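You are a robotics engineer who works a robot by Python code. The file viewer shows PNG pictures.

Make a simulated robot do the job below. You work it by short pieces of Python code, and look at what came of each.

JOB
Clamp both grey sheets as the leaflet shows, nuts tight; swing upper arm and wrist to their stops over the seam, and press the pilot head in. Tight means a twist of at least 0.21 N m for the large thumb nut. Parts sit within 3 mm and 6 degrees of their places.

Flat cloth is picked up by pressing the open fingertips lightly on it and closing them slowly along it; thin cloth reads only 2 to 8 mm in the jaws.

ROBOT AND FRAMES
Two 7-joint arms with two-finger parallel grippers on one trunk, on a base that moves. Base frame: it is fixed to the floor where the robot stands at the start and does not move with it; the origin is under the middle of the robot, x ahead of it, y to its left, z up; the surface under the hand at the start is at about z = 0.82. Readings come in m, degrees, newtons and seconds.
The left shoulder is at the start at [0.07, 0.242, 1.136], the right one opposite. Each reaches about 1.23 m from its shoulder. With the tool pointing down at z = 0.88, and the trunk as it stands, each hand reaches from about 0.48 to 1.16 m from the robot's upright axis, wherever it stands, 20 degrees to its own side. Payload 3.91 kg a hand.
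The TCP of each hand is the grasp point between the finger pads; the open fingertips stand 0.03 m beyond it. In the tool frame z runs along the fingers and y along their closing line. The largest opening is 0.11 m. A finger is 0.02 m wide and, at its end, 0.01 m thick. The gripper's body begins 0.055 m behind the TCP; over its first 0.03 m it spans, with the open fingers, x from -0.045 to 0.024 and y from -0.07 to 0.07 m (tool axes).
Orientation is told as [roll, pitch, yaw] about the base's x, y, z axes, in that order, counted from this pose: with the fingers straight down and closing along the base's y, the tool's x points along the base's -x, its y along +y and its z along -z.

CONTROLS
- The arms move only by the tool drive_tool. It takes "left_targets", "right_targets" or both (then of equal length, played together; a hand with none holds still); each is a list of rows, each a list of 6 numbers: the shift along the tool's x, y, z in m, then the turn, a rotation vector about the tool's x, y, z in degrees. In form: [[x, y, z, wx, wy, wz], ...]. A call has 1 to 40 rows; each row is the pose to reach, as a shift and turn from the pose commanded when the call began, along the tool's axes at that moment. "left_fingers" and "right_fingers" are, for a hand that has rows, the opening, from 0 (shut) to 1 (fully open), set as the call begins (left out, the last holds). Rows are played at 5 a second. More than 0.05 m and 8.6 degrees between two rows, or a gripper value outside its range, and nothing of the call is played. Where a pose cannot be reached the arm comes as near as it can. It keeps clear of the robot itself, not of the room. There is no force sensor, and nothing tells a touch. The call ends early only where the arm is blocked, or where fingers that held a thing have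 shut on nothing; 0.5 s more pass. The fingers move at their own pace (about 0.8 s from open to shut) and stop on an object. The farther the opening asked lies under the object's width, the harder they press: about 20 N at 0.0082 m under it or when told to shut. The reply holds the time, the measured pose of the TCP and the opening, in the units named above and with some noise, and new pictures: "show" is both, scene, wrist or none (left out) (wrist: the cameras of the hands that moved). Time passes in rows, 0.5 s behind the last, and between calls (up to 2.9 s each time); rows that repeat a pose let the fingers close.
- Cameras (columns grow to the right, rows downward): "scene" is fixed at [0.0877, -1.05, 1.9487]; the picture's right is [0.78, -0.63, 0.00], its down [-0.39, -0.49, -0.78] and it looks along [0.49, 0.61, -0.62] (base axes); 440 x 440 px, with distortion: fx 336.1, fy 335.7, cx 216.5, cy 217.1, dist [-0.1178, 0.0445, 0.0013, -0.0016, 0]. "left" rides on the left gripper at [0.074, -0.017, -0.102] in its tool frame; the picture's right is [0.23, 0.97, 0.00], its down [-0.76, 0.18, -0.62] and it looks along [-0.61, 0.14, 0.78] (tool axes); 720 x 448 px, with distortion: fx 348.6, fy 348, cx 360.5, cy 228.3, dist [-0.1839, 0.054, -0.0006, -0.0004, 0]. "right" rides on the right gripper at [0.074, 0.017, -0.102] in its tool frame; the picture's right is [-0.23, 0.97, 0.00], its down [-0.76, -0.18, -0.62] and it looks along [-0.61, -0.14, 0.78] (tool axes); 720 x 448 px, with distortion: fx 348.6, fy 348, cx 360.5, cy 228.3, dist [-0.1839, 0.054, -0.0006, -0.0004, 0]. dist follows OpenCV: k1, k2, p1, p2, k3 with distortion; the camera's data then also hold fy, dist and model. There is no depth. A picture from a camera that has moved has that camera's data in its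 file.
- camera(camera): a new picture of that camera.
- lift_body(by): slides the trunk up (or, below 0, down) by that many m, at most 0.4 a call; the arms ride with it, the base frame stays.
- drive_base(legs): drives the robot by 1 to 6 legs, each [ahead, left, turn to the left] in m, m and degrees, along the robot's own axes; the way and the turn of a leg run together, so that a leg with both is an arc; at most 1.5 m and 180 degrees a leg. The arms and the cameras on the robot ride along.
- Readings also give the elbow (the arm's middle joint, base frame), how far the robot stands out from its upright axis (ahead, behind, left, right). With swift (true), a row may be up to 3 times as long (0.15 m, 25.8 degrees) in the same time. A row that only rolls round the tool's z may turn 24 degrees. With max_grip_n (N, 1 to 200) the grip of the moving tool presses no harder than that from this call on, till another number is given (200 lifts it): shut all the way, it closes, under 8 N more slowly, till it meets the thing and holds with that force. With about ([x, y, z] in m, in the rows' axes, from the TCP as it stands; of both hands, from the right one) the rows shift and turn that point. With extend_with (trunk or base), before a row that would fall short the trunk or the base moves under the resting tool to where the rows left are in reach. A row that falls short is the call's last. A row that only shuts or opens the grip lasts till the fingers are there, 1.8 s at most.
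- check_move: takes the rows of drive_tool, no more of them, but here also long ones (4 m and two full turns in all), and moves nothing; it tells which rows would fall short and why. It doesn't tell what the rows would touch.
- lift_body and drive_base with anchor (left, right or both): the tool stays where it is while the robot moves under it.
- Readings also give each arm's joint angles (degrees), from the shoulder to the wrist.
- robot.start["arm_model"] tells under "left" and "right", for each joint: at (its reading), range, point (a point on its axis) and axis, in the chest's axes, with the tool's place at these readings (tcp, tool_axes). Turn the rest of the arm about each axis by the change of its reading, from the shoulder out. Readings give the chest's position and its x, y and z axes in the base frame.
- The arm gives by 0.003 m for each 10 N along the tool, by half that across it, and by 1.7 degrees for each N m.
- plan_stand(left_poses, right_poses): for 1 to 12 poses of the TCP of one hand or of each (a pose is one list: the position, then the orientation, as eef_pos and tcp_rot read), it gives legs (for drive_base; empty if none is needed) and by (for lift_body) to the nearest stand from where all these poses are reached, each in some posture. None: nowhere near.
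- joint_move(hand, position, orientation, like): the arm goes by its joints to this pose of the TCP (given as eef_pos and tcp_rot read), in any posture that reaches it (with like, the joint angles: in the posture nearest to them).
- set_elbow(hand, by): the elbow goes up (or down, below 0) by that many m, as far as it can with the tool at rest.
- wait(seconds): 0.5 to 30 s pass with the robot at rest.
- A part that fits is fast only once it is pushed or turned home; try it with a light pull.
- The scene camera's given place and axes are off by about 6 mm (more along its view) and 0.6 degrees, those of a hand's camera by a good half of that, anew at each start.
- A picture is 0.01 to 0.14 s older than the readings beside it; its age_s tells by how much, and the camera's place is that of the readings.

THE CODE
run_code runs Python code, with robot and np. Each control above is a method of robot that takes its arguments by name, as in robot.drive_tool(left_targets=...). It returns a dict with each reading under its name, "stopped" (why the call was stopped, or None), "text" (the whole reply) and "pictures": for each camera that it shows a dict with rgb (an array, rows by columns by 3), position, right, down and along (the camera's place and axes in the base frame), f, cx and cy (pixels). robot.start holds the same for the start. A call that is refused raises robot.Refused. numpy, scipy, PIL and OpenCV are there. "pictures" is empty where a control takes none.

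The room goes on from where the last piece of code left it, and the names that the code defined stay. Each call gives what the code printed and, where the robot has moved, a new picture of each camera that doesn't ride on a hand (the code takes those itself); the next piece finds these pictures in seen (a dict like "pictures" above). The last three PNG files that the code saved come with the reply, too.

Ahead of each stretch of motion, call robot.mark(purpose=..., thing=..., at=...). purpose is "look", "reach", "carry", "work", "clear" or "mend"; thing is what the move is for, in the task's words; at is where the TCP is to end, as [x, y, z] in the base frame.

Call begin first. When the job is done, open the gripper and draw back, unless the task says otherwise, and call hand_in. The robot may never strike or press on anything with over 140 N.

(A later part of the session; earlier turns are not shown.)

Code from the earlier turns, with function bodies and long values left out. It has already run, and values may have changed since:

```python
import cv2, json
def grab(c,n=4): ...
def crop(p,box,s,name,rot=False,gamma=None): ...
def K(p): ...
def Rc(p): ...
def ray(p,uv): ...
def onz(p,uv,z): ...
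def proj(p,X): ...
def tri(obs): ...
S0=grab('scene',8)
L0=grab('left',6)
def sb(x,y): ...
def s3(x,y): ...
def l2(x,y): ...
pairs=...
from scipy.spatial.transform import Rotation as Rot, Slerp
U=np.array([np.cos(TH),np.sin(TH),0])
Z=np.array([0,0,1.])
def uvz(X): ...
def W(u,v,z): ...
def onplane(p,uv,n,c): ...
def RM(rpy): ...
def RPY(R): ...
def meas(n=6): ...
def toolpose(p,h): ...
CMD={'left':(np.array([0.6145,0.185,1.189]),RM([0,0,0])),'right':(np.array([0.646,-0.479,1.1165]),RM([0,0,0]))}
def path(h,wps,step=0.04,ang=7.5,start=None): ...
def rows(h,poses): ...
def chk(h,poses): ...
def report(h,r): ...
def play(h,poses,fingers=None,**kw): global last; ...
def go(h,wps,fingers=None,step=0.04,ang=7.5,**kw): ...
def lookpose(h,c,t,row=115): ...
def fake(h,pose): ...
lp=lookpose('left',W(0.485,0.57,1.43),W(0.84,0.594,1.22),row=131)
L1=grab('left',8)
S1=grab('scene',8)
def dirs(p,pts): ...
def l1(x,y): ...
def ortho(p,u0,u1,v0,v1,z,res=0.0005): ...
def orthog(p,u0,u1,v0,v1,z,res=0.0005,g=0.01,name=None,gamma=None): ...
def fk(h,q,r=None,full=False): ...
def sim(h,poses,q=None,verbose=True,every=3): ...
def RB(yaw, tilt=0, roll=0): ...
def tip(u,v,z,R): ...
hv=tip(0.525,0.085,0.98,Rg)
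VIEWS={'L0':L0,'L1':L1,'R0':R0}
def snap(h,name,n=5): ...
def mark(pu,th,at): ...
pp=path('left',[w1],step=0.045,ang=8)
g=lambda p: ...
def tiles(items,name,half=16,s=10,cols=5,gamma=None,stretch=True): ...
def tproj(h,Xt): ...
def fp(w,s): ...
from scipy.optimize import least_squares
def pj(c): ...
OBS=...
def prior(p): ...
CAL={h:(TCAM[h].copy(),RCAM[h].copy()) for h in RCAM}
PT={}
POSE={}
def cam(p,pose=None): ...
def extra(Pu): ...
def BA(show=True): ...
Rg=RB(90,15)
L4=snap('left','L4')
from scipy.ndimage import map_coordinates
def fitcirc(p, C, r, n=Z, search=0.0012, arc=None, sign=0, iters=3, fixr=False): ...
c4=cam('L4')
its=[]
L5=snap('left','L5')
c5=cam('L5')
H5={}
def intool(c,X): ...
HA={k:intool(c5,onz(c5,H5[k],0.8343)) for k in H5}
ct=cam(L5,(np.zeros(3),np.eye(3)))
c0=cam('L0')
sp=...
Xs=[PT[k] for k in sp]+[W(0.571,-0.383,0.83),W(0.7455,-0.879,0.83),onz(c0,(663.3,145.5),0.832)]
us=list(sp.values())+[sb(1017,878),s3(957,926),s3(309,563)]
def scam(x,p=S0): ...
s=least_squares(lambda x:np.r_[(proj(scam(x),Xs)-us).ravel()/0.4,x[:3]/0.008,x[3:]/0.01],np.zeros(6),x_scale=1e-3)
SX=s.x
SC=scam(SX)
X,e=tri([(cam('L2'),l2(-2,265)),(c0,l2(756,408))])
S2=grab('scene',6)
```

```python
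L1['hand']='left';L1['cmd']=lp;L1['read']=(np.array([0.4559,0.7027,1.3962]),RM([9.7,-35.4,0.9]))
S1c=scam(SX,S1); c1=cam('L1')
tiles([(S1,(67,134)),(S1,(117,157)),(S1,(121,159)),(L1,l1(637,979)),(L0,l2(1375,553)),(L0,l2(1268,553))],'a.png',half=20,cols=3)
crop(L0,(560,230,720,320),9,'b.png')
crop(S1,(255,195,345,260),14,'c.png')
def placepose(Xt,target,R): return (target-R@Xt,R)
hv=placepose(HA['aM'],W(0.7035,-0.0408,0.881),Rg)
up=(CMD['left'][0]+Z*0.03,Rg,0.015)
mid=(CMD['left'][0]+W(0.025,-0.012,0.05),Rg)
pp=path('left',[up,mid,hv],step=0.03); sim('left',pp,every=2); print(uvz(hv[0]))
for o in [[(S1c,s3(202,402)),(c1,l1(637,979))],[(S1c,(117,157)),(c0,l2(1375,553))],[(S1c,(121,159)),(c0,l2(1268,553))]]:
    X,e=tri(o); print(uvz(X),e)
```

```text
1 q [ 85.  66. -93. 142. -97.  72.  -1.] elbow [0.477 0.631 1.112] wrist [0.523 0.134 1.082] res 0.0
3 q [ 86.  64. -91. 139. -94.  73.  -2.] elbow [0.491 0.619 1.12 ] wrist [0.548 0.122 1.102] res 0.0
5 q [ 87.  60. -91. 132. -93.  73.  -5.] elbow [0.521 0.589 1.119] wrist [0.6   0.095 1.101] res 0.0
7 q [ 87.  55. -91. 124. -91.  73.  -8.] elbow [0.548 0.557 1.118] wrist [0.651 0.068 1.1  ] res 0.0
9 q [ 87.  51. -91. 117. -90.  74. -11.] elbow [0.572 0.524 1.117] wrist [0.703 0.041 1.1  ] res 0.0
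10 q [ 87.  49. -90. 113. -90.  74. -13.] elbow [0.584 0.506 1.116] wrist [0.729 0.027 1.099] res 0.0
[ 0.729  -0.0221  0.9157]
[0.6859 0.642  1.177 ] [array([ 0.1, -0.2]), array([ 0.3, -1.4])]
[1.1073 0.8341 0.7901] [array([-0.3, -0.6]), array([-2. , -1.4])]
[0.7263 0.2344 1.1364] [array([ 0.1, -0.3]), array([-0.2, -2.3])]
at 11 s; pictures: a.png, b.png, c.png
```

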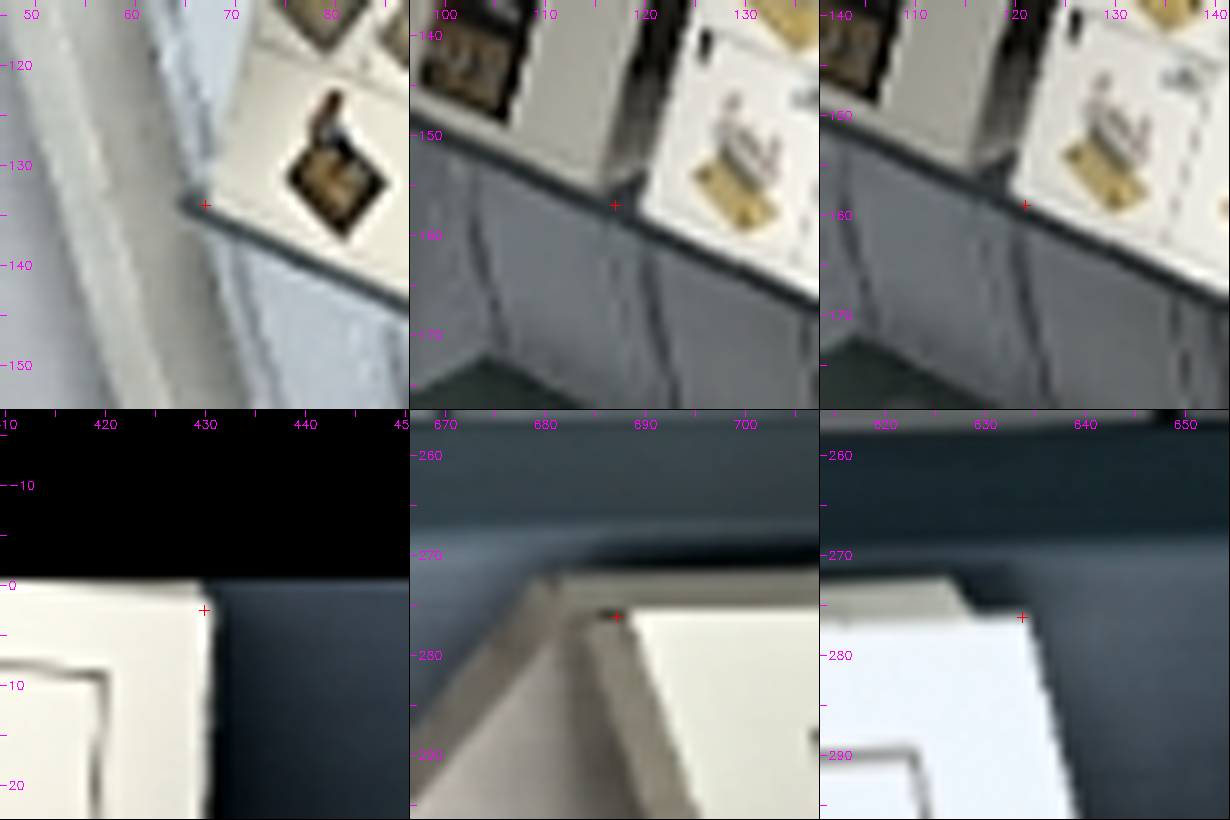

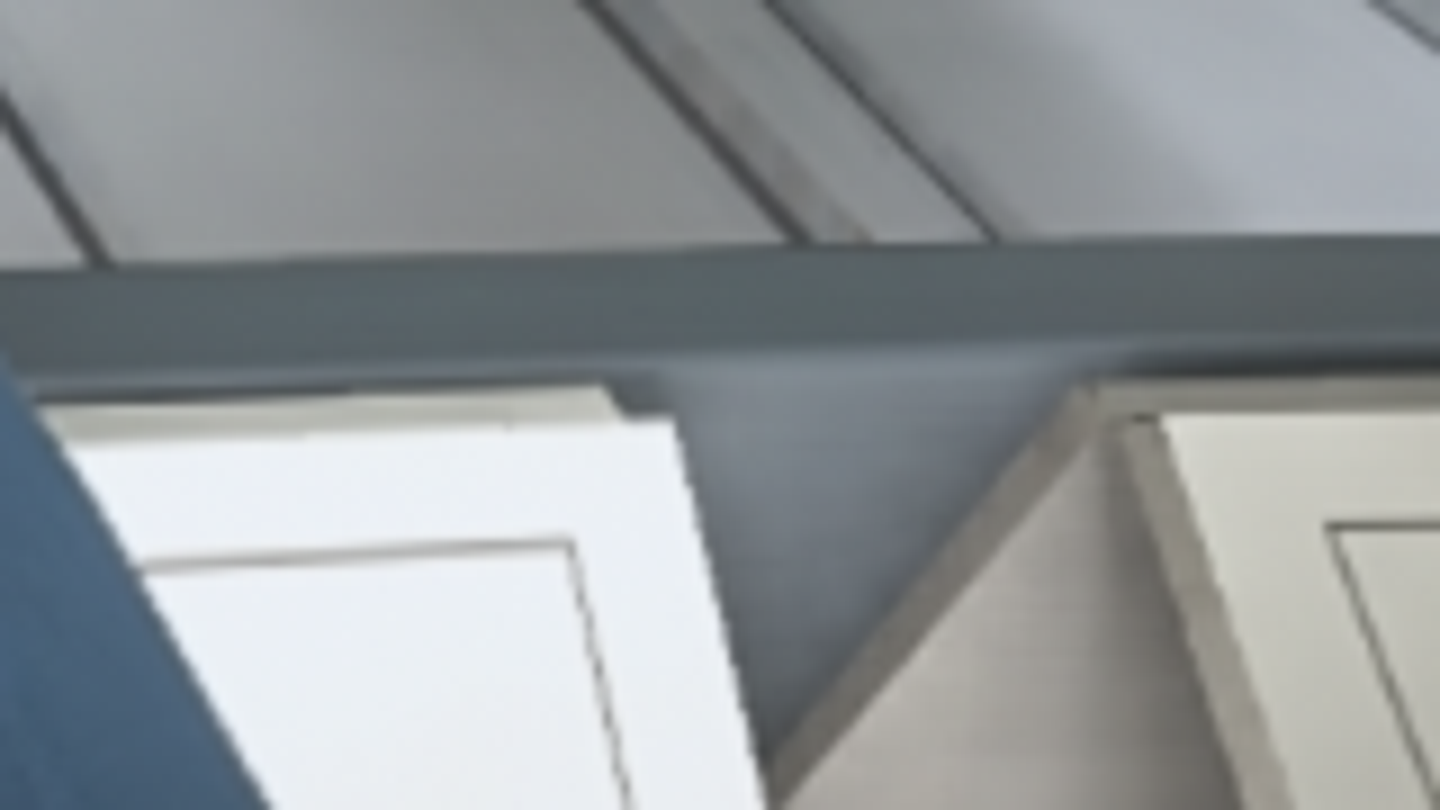

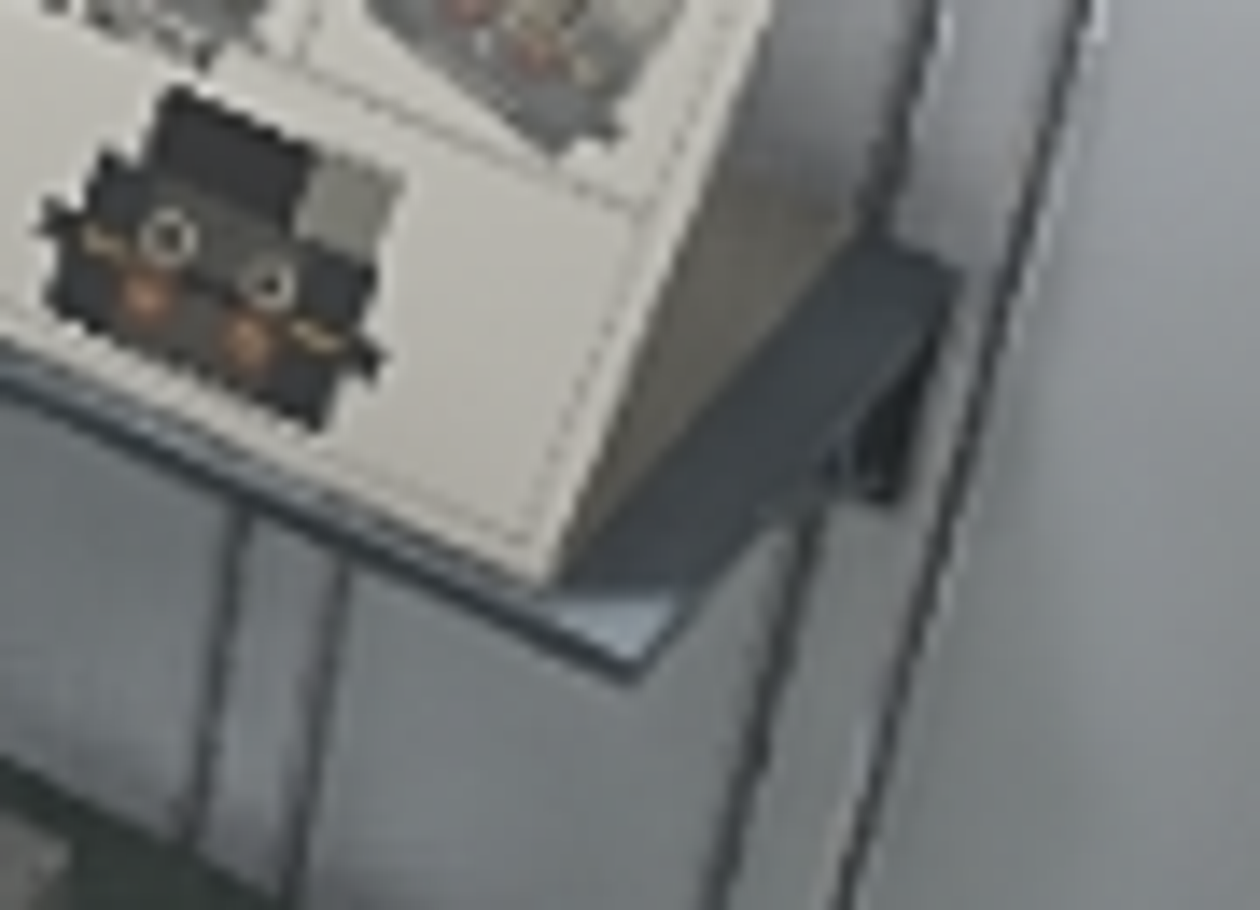

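```python
for o in [[(S1c,(67.3,133.7)),(c1,(431,2))],[(S1c,(115.3,155.7)),(c0,(688.3,275.3))],[(S1c,(119.3,157.7)),(c0,(634.3,276.2))]]:
    X,e=tri(o); print(uvz(X),e)
seat=placepose(HA['aM'],W(0.7035,-0.0408,0.8505),Rg)
mark('carry','grey sheet',seat[0])
up=(CMD['left'][0]+Z*0.024,Rg,0.012)
mid=placepose(HA['aM'],W(0.52,0.05,0.874),Rg)
pre=placepose(HA['aM'],W(0.585,-0.025,0.877),Rg)
go('left',[up,mid,pre],step=0.03)
L6=snap('left','L6'); crop(L6,(0,0,720,448),2,'a.png')
c6=cam('L6')
def fromtool(c,Xt):
    h=c['hand']; R=Rc(c)@CAL[h][1].T; t=c['position']-R@CAL[h][0]; return t+R@Xt
its=[]
for k in HA:
    C,r_,e=fitcirc(c6,fromtool(c6,HA[k]),0.005,search=0.002); its.append((L6,proj(c6,C)[0],e)); print(k,uvz(C),r_,proj(c6,C)[0],H5[k])
for k in ['pFR','sF','pFL','pBR','sB','pBL']: its.append((L6,proj(c6,PT[k])[0]))
tiles(its,'b.png',half=18,cols=4)
```

```text
[0.6877 0.6433 1.1752] [array([ 0. , -0.1]), array([ 0.1, -0.5])]
[0.7489 0.3135 1.1184] [array([ 0. , -0.1]), array([-0.1, -0.6])]
[0.6745 0.1723 1.1855] [array([ 0. , -0.1]), array([-0.1, -1.1])]
t 13.4 stopped None uvz [ 0.6087 -0.0026  0.9119] rot [-0.1, 14.7, 103.0] err mm [-1.9  3.8  0.2] deg [ 0.31 -0.03 -0.17] w 0.0017 q [87.9, 54.2, -92.0, 130.1, -93.7, 73.1, -0.9] elbow [0.5562 0.5469 1.1211] chest z 1.1337
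L6 cam-derived minus cmd mm [-0.8  3.6  0.5] [ 0.42 -0.02 -0.1 ]
aR [ 0.5841 -0.0819  0.8771] 0.004688503025403812 [461.7585  30.4789] [461.5965  30.6077]
aM [ 0.5843 -0.0217  0.8772] 0.00497350922417121 [423.3815 168.3935] [424.1234 168.1501]
Traceback (most recent call last):
  File "code20", line 18, in <module>
    tiles(its,'b.png',half=18,cols=4)
    ~~~~~^^^^^^^^^^^^^^^^^^^^^^^^^^^^
  File "code12", line 13, in tiles
    m=a.sum(2)>0; lo,hi=a[m].min(),a[m].max(); a=np.clip((a-lo)/(hi-lo+1e-6),0,1)*255
                        ~~~~~~~~^^
ValueError: zero-size array to reduction operation minimum which has no identity
at 13 s; pictures: scene, a.png
```

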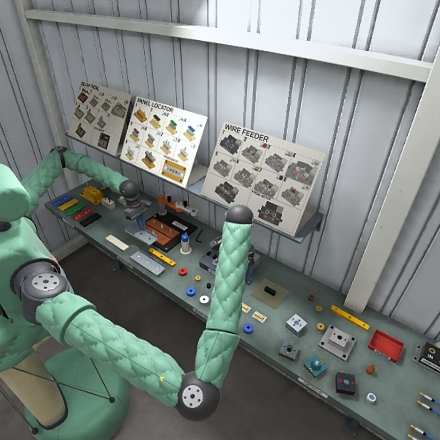

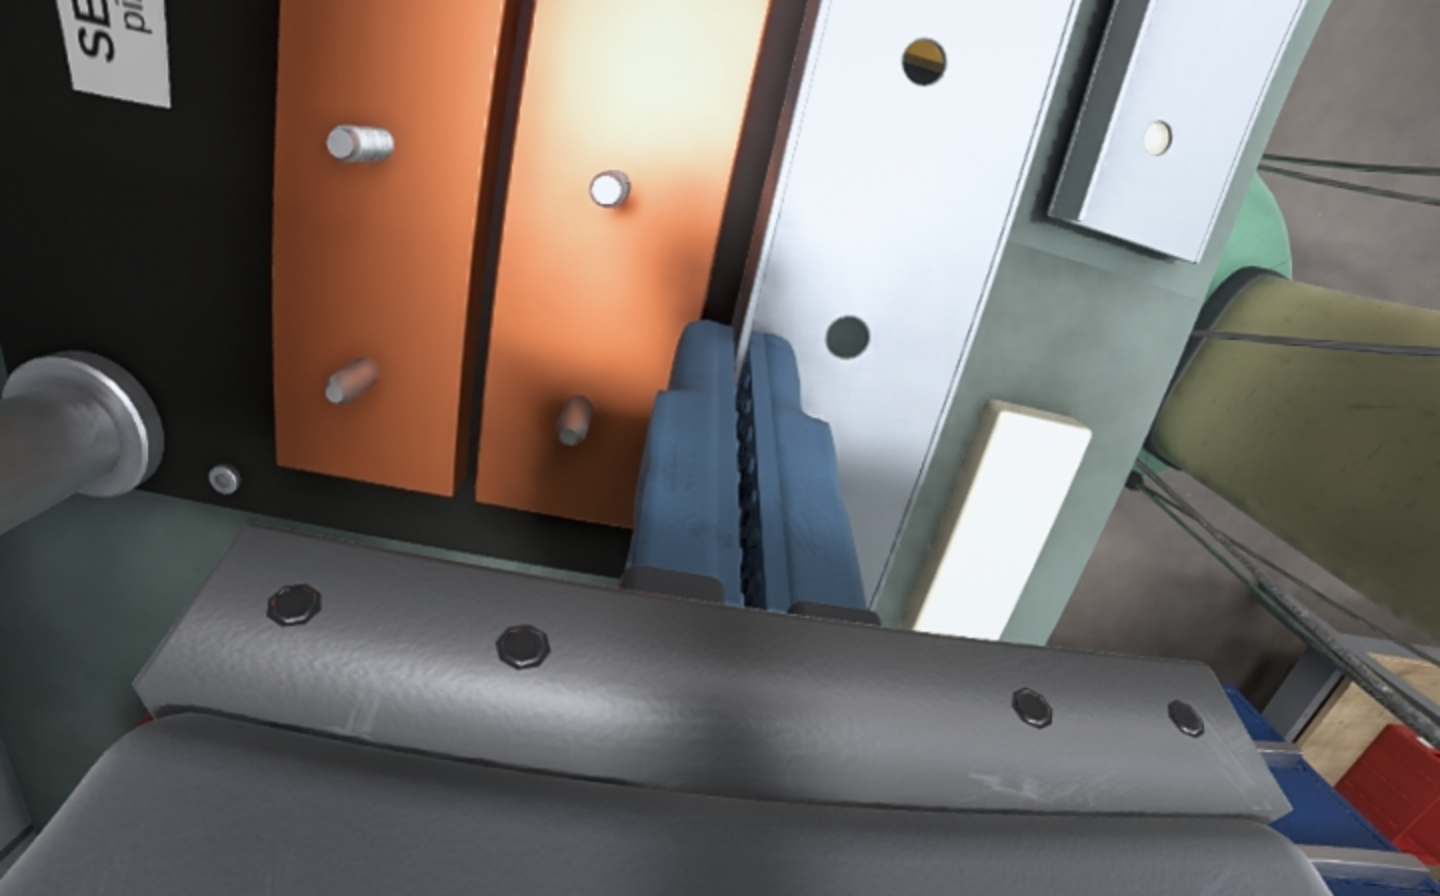

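```python
RAD={'pFL':.0025,'pFR':.0025,'pBL':.0025,'pBR':.0025,'sF':.003,'sB':.003,'FL':.005,'BL':.005,'FR':.005,'bL':.005,'bM':.005,'bR':.005}
def corner(p,uv,win=4):
    g_=cv2.cvtColor(p['rgb'],cv2.COLOR_RGB2GRAY); c=np.array([[uv]],np.float32)
    cv2.cornerSubPix(g_,c,(win,win),(-1,-1),(3,50,0.001)); return c[0,0].astype(float)
def auto(name,keys,guess={},png='b.png',half=16,cols=5):
    c=cam(name); its=[]; OBS.setdefault(name,{})
    for k in keys:
        uv=np.array(guess[k],float) if k in guess else proj(c,PT[k])[0]
        pr=proj(c,PT[k])[0] if k in PT else uv
        if k in RAD:
            C,r_,e=fitcirc(c,onz(c,uv,PT[k][2]),RAD[k],search=min(0.0014,RAD[k]*0.3)); uv=proj(c,C)[0]; its.append((c,uv,e)); print(k,np.round(uv,1),'d',np.round(uv-pr,1),'r',round(r_*1000,2))
        else:
            uv=corner(c,uv); its.append((c,uv)); print(k,np.round(uv,1),'d',np.round(uv-pr,1))
        OBS[name][k]=tuple(uv)
    tiles(its,png,half=half,cols=cols)
PT['bL']=onz(c6,l2(1157,137),0.8343)
auto('L6',['sF','sB','pFL','pBL','BL','cBL','bL'],{'sF':l2(606,189),'sB':l2(340,144),'pFL':l2(568,435),'pBL':l2(335,393),'BL':l2(222,480),'cBL':l2(277,464)})
```

```text
sF [302.8  94.5] d [ 1.5 -1.4] r 3.08
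sB [169.5  71.3] d [ 1.3 -1.2] r 3.03
pFL [283.8 217.9] d [ 1.1 -1.1] r 2.14
pBL [166.6 196.5] d [ 1.2 -1.4] r 2.26
BL [111.  239.7] d [ 1.1 -1.5] r 4.94
cBL [138.2 232. ] d [ 0.7 -2.9]
bL [578.8  68.6] d [0.5 0.4] r 4.69
at 13 s; pictures: b.png
```

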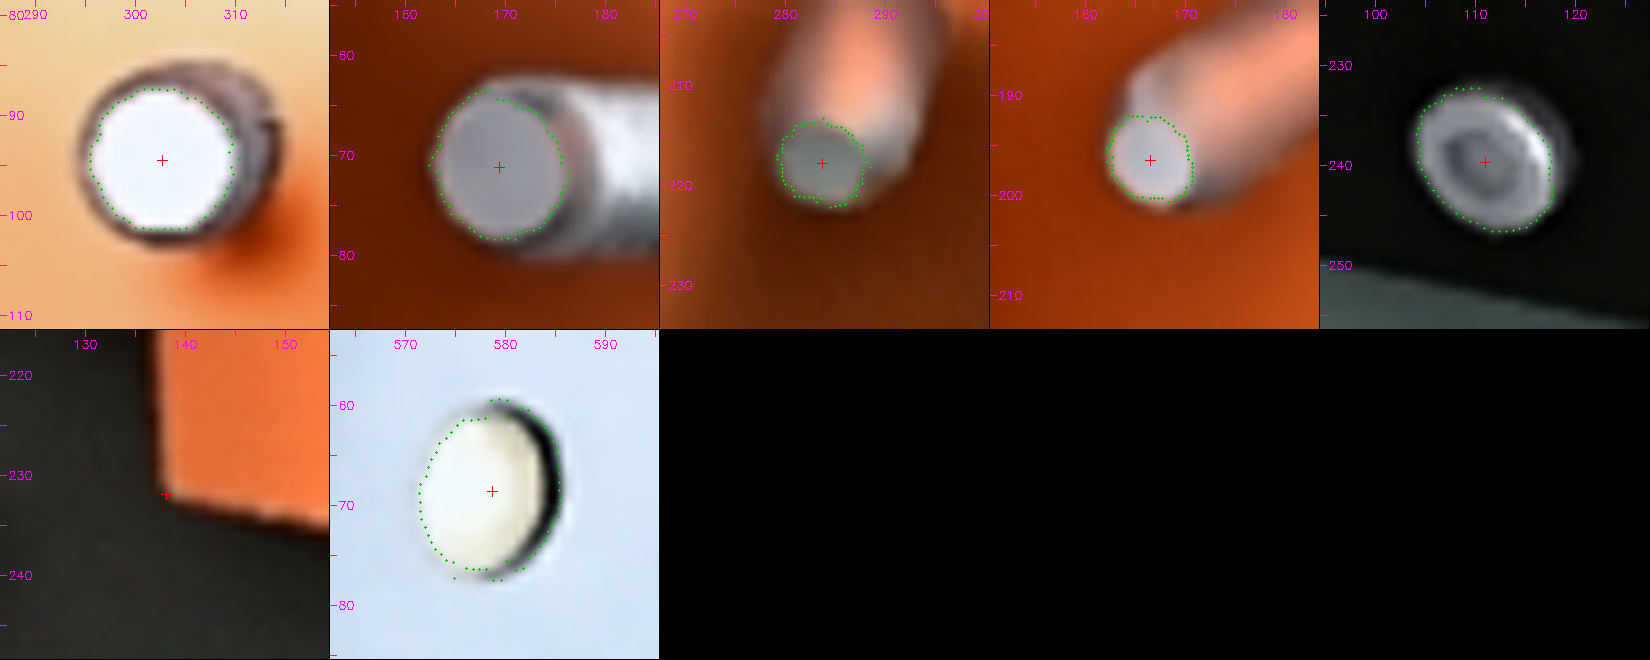

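```python
RAD.update({k:.0022 for k in ['pFL','pFR','pBL','pBR']})
_extra=extra
SAMEZ=[('aM','bL')]
def extra(Pu):
    return _extra(Pu)+[(Pu[a][2]-Pu[b][2])/0.0002 for a,b in SAMEZ if a in Pu and b in Pu]
BA(show=['aM','sB','sF','pBL','pBR','cBL','bL'])
# holes in the tool frame: plane from the grasp picture, pixels from the lifted picture
c5=cam('L5');c6=cam('L6')
H6={}
for k in HA:
    C,r_,e=fitcirc(c6,fromtool(c6,HA[k]),0.005,search=0.002); H6[k]=proj(c6,C)[0]
HA={k:intool(c5,onz(c5,H6[k],PT['aM'][2])) for k in H6}; print(HA,np.linalg.norm(HA['aM']-HA['aR']))
def align(name,Hm,Hr,Tm,Tr,z):
    # commanded pose that brings held points Hm,Hr (tool frame) over Tm,Tr with Hm at height z
    t,R=POSE[name]; a=R@(Hr-Hm); b=Tr-Tm
    dy=np.arctan2(b[1],b[0])-np.arctan2(a[1],a[0]); dy=(dy+np.pi)%(2*np.pi)-np.pi
    dR=Rot.from_euler('z',dy).as_matrix(); tn=np.array([Tm[0],Tm[1],z])-dR@R@Hm
    print('held now',uvz(t+R@Hm),uvz(t+R@Hr),'target',uvz(Tm),uvz(Tr),'dyaw',round(np.degrees(dy),2))
    cp,cR=VIEWS[name]['cmd']; return (cp+tn-t,dR@cR)
hv=align('L6',HA['aM'],HA['aR'],PT['sB'],PT['pBR'],0.8755)
go('left',[hv],step=0.025)
L7=snap('left','L7'); crop(L7,(0,0,720,448),2,'a.png')
auto('L7',['sF','pFR','sB','pBR'])
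```

```text
cost 7.9 big {}
left [ 1.61 -2.15  1.88] [ 0.1  -0.07  0.05]
right [-0.  0.  0.] [ 0. -0.  0.]
finger [0.1055 0.1876]
L0 [ 0.3  0.2 -0.1] [ 0.05 -0.02  0.01] true-cmd [ 0.1  0.5 -0. ]
L2 [-0.4  0.1 -0. ] [0.01 0.07 0.03] true-cmd [-2.8 -0.5  0.8]
L3 [-0.1 -0.3 -0.1] [-0.03 -0.02 -0.05] true-cmd [ 0.6  0.9 -0.4]
L4 [-0.1 -0.4 -0. ] [-0.03 -0.   -0.07] true-cmd [-1.   2.6  0.7]
L6 [0.3 0.4 0.2] [ 0.05 -0.05  0.02] true-cmd [-0.8  3.3  0.5]
aM [0.498  0.0688 0.8342] [0.6 0.6 1.2]
bL [ 0.4977 -0.0915  0.8342] [1.1 0.8 1.2]
cBL [0.7309 0.0541 0.8468] [0.7 0.8 1.4]
pBL [0.7032 0.0192 0.8673] [0.6 0.7 1.2]
pBR [ 0.7035 -0.1008  0.8673] [0.7 0.7 1.2]
sB [ 0.7034 -0.0408  0.8689] [0.7 0.7 1.4]
sF [ 0.6433 -0.0408  0.8688] [0.6 0.6 1.4]
{'aR': array([0.0671, 0.0253, 0.0537]), 'aM': array([0.0088, 0.0253, 0.0383])} 0.06025370547102136
held now [ 0.5845 -0.0212  0.8773] [ 0.5844 -0.0815  0.8772] target [ 0.7034 -0.0408  0.8689] [ 0.7035 -0.1008  0.8673] dyaw 0.2
t 14.9 stopped None uvz [ 0.715  -0.0254  0.9055] rot [2.7, 14.6, 102.3] err mm [-14.4   0.4  -4.4] deg [-0.19  2.63 -1.79] w 0.0398 q [86.8, 49.0, -90.8, 114.1, -87.4, 74.1, -13.9] elbow [0.582  0.5069 1.1101] chest z 1.135
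L7 cam-derived minus cmd mm [-8.  -0.2 -2.6] [ 0.15  1.54 -1.21]
sF [514.9 191.3] d [1.2 0.4] r 3.14
pFR [552.4  67.8] d [ 0.2 -1.8] r 1.97
sB [399.8 168.3] d [-0.2  0.4] r 3.19
pBR [431.8  32.3] d [-0.1  0.1] r 1.53
at 17 s; pictures: scene, a.png, b.png
```

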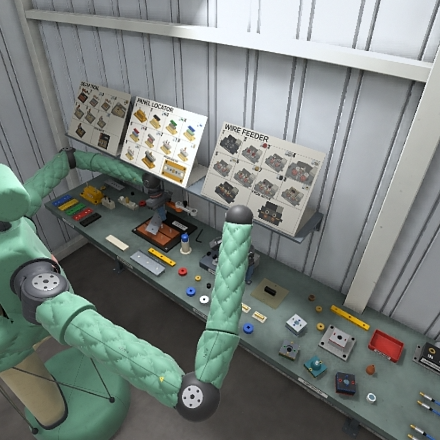

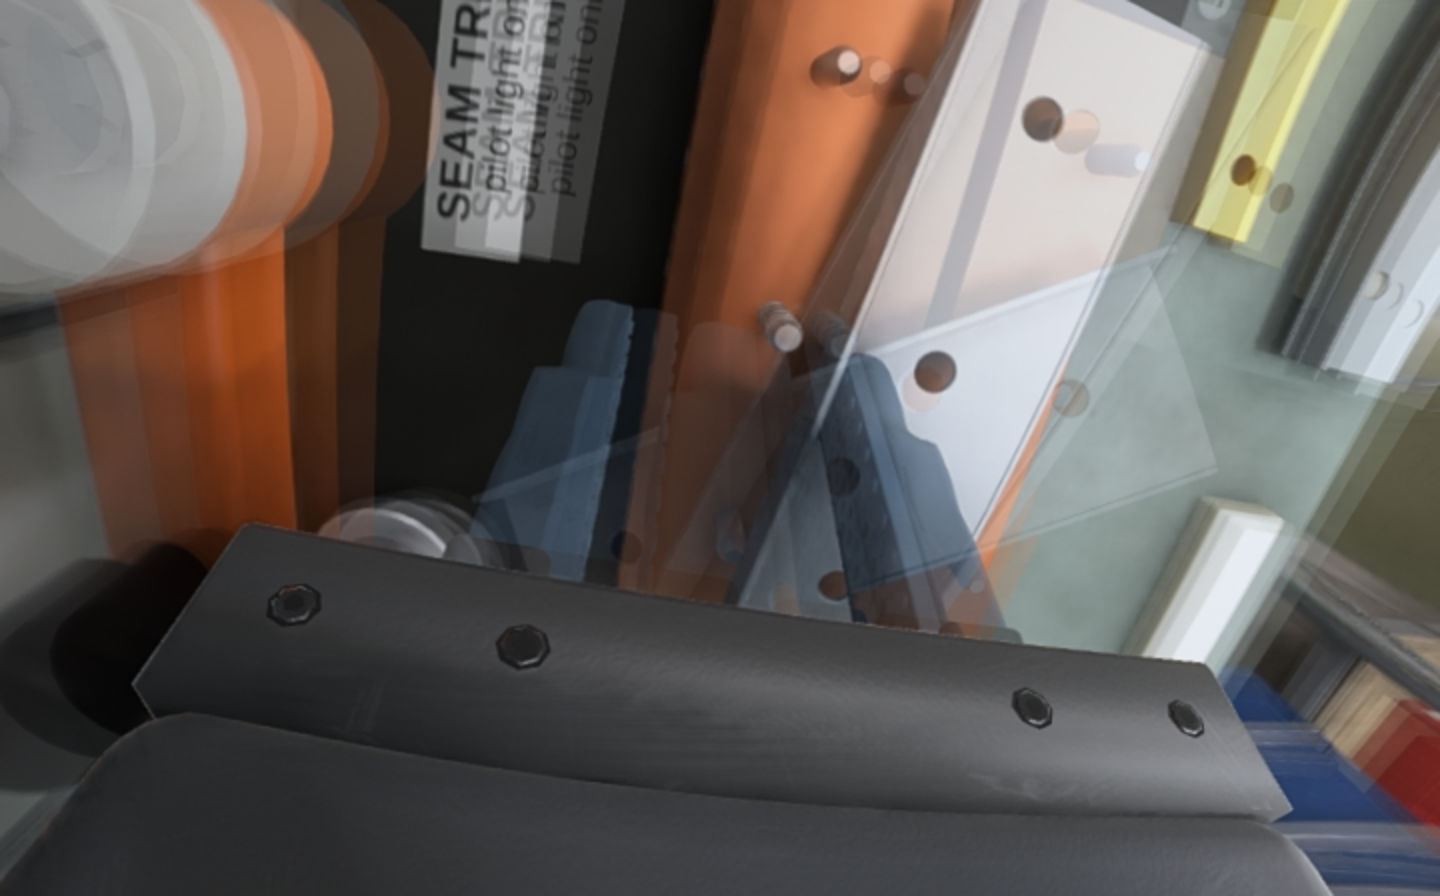

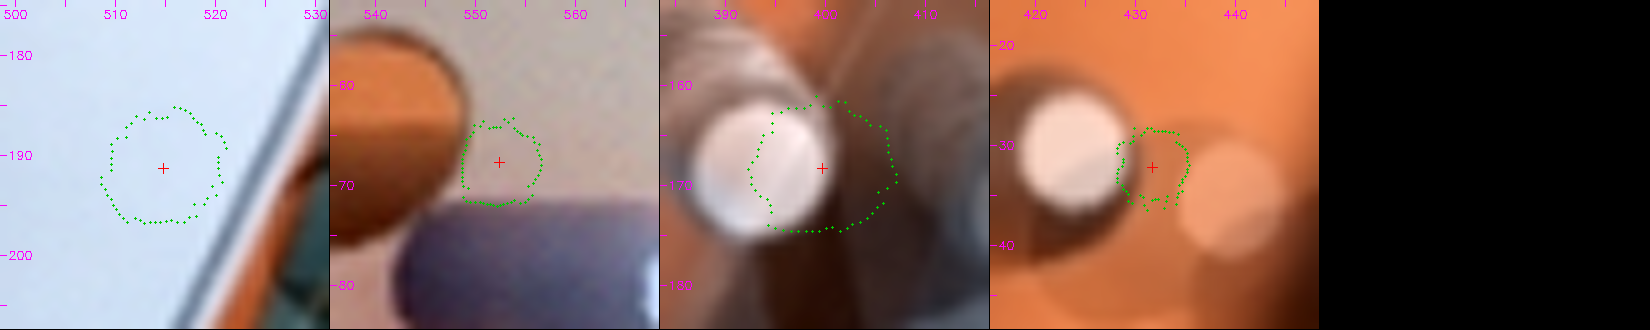

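```python
del OBS['L7']
print(last['text'])
L8=snap('left','L8',3); crop(L8,(0,0,720,448),2,'a.png')
S3=grab('scene',6); crop(S3,(95,150,215,280),10,'b.png')
```

```text
time: 14.9
left_eef_pos: [0.7019, 0.1385, 0.9055]
left_tcp_rot: [2.7, 14.6, 102.3]
left_width: 0.0398
left_joint angles: [86.8, 49.0, -90.8, 114.1, -87.4, 74.1, -13.9]
left_elbow: [0.4509, 0.6264, 1.1101]
right_eef_pos: [0.6444, -0.4801, 1.1166]
right_tcp_rot: [0.1, 0.0, 0.0]
right_width: 0.1102
right_joint angles: [72.1, 70.4, -47.9, 112.5, 94.1, -115.4, 40.8]
right_elbow: [0.2745, -0.7416, 1.0933]
left joints allow a turn about the tool's z of: [160.0, -180.0]
trunk travel left (down, up): [-0.581, 0.359]
robot x, y, heading: [-0.0032, 0.0003, 0.2]
stands out: [0.761, 0.27, 0.703, 0.839]
chest position: [0.0046, -0.0022, 1.135]
chest axes: [[1.0, 0.0002, -0.0049], [-0.0002, 1.0, 0.0024], [0.0049, -0.0024, 1.0]]
L8 cam-derived minus cmd mm [-2.7  1.2  1. ] [ 0.28 -0.01 -0.08]
at 17 s; pictures: a.png, b.png
```

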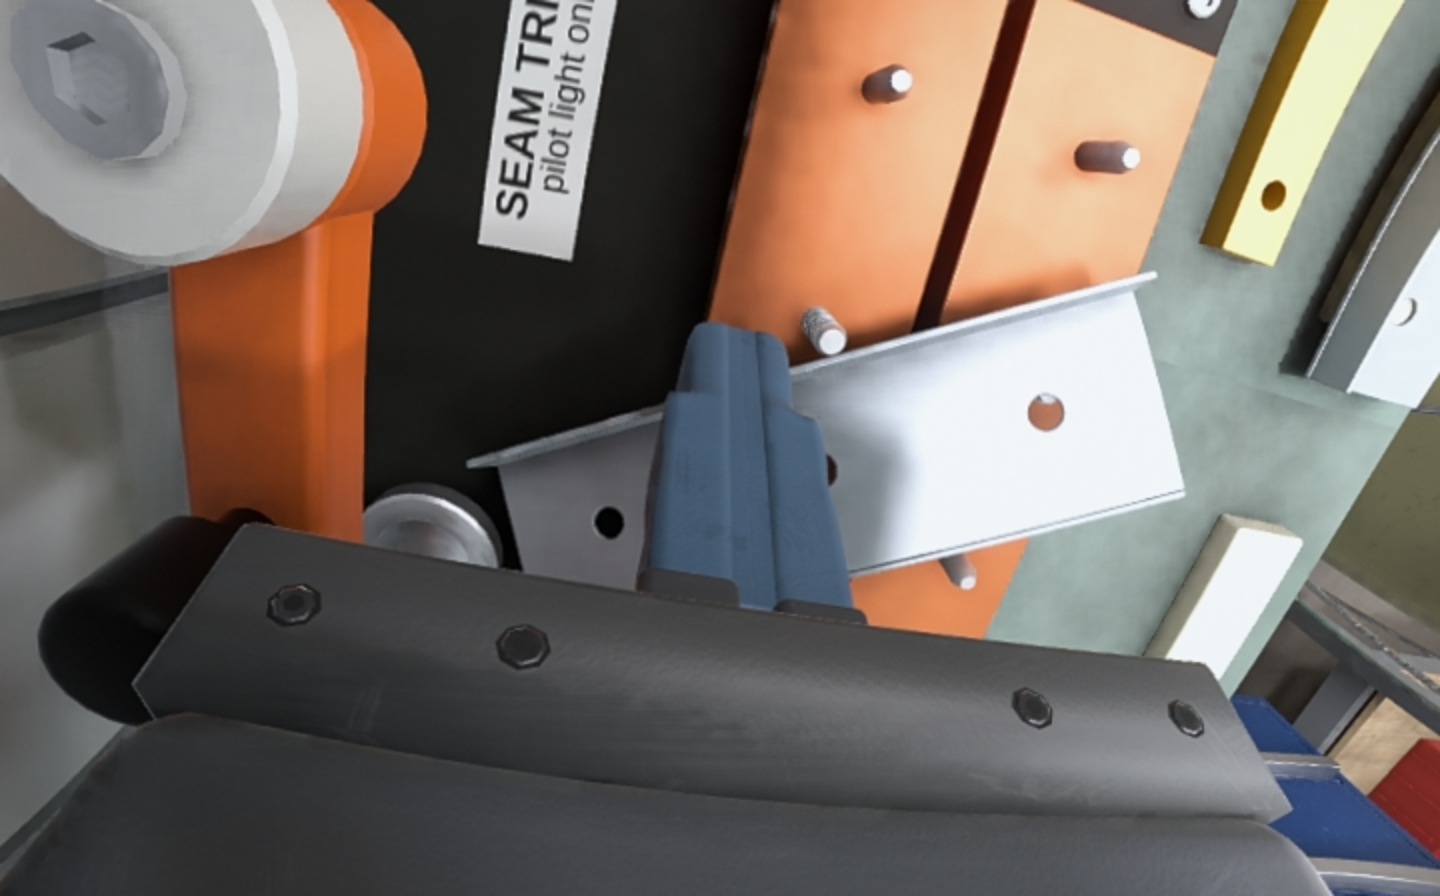

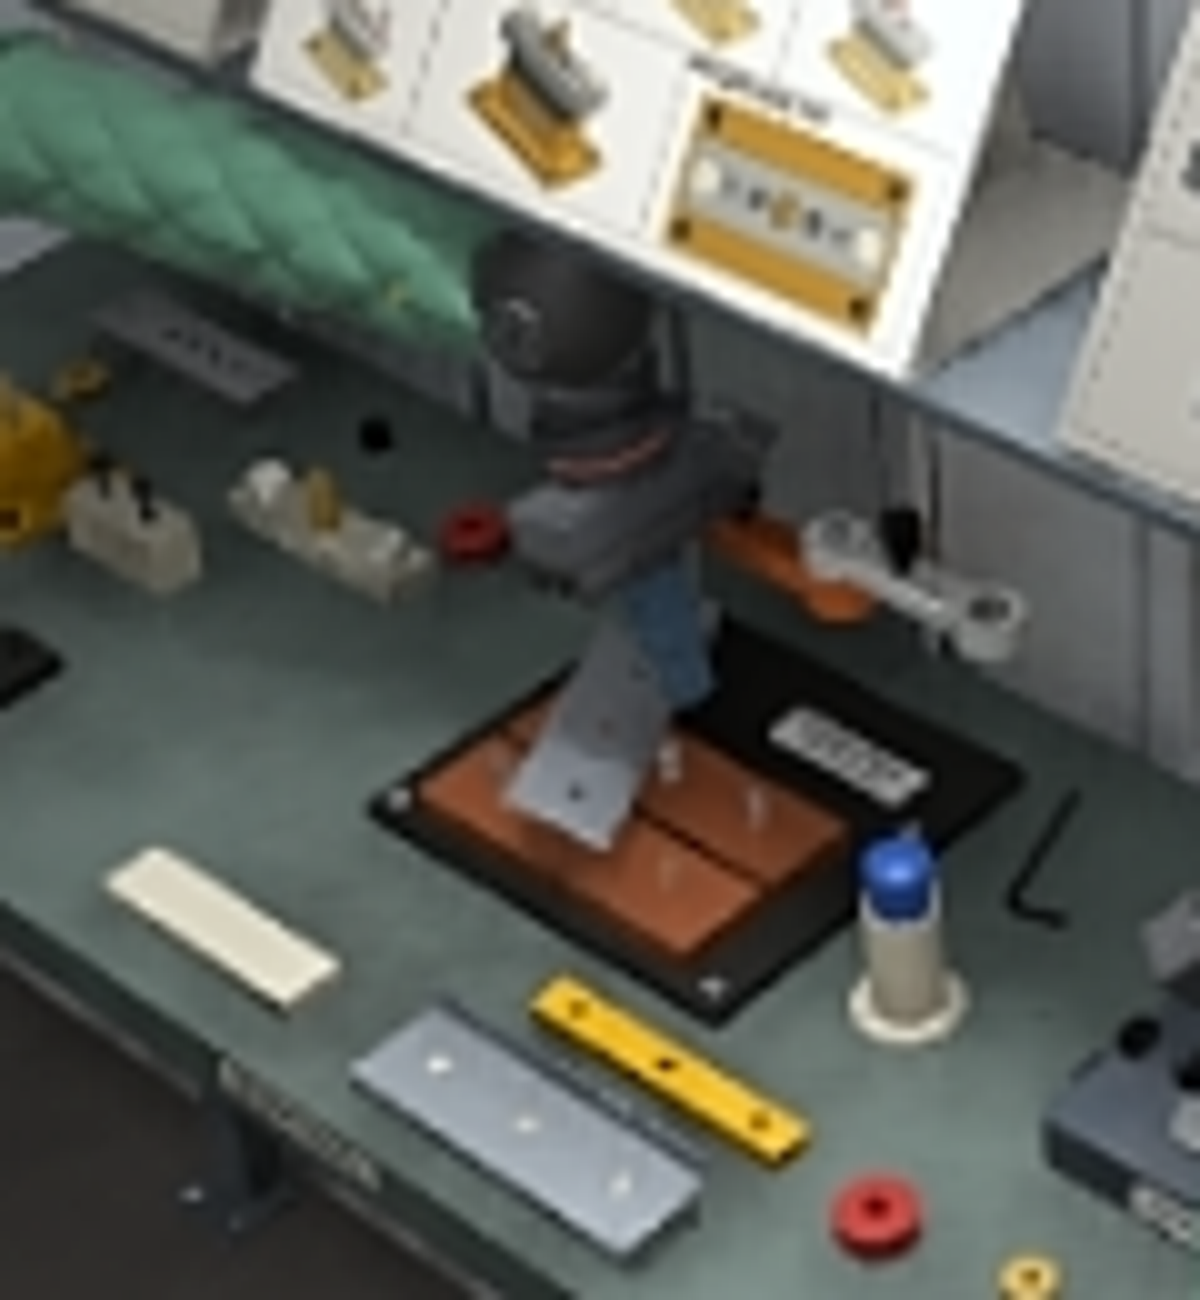

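```python
auto('L8',['sB','pBR','pFR','pFL'],{'sB':l2(831,340),'pBR':l2(901,80),'pFR':l2(1131,158),'pFL':l2(967,581)})
BA(show=['sB'])
c8=cam('L8')
crop(L6,(510,60,630,150),12,'a.png')
crop(S3,(125,245,172,282),30,'b.png')
tiles([(L8,l2(*a)) for a in [(1046,412),(609,522),(1157,274),(467,464),(1185,494),(1133,292),(499,469),(822,470)]],'c.png',cols=4,half=18)
```

```text
sB [415.8 170.5] d [10.7  2.8] r 3.01
pBR [450.3  40. ] d [12.1  6.3] r 2.27
pFR [565.2  78.5] d [8.5 6.8] r 2.32
pFL [483.7 291. ] d [6.2 1.8] r 2.22
cost 22.0 big {}
left [ 1.78 -2.25  1.72] [ 0.07 -0.06  0.09]
right [-0. -0. -0.] [-0.  0. -0.]
finger [0.1274 0.2452]
L0 [-0.   0.  -0.3] [ 0.04  0.02 -0.09] true-cmd [-0.3  0.3 -0.2]
L2 [-0.6  0.1 -0.2] [ 0.01  0.09 -0.  ] true-cmd [-3.  -0.5  0.7]
L3 [-0.5 -0.2 -0.3] [-0.03  0.01 -0.08] true-cmd [ 0.2  1.  -0.5]
L4 [-0.6 -0.2 -0.1] [-0.02  0.   -0.08] true-cmd [-1.5  2.8  0.7]
L6 [-0.4  0.5  0.1] [ 0.07 -0.01 -0.08] true-cmd [-1.5  3.4  0.4]
L8 [ 4.7 -0.8  0.7] [ 0.01 -0.04  0.28] true-cmd [-2.2 -0.2 -0.6]
sB [ 0.7026 -0.0411  0.8688] [0.6 0.6 1.1]
at 17 s; pictures: a.png, b.png, c.png
```

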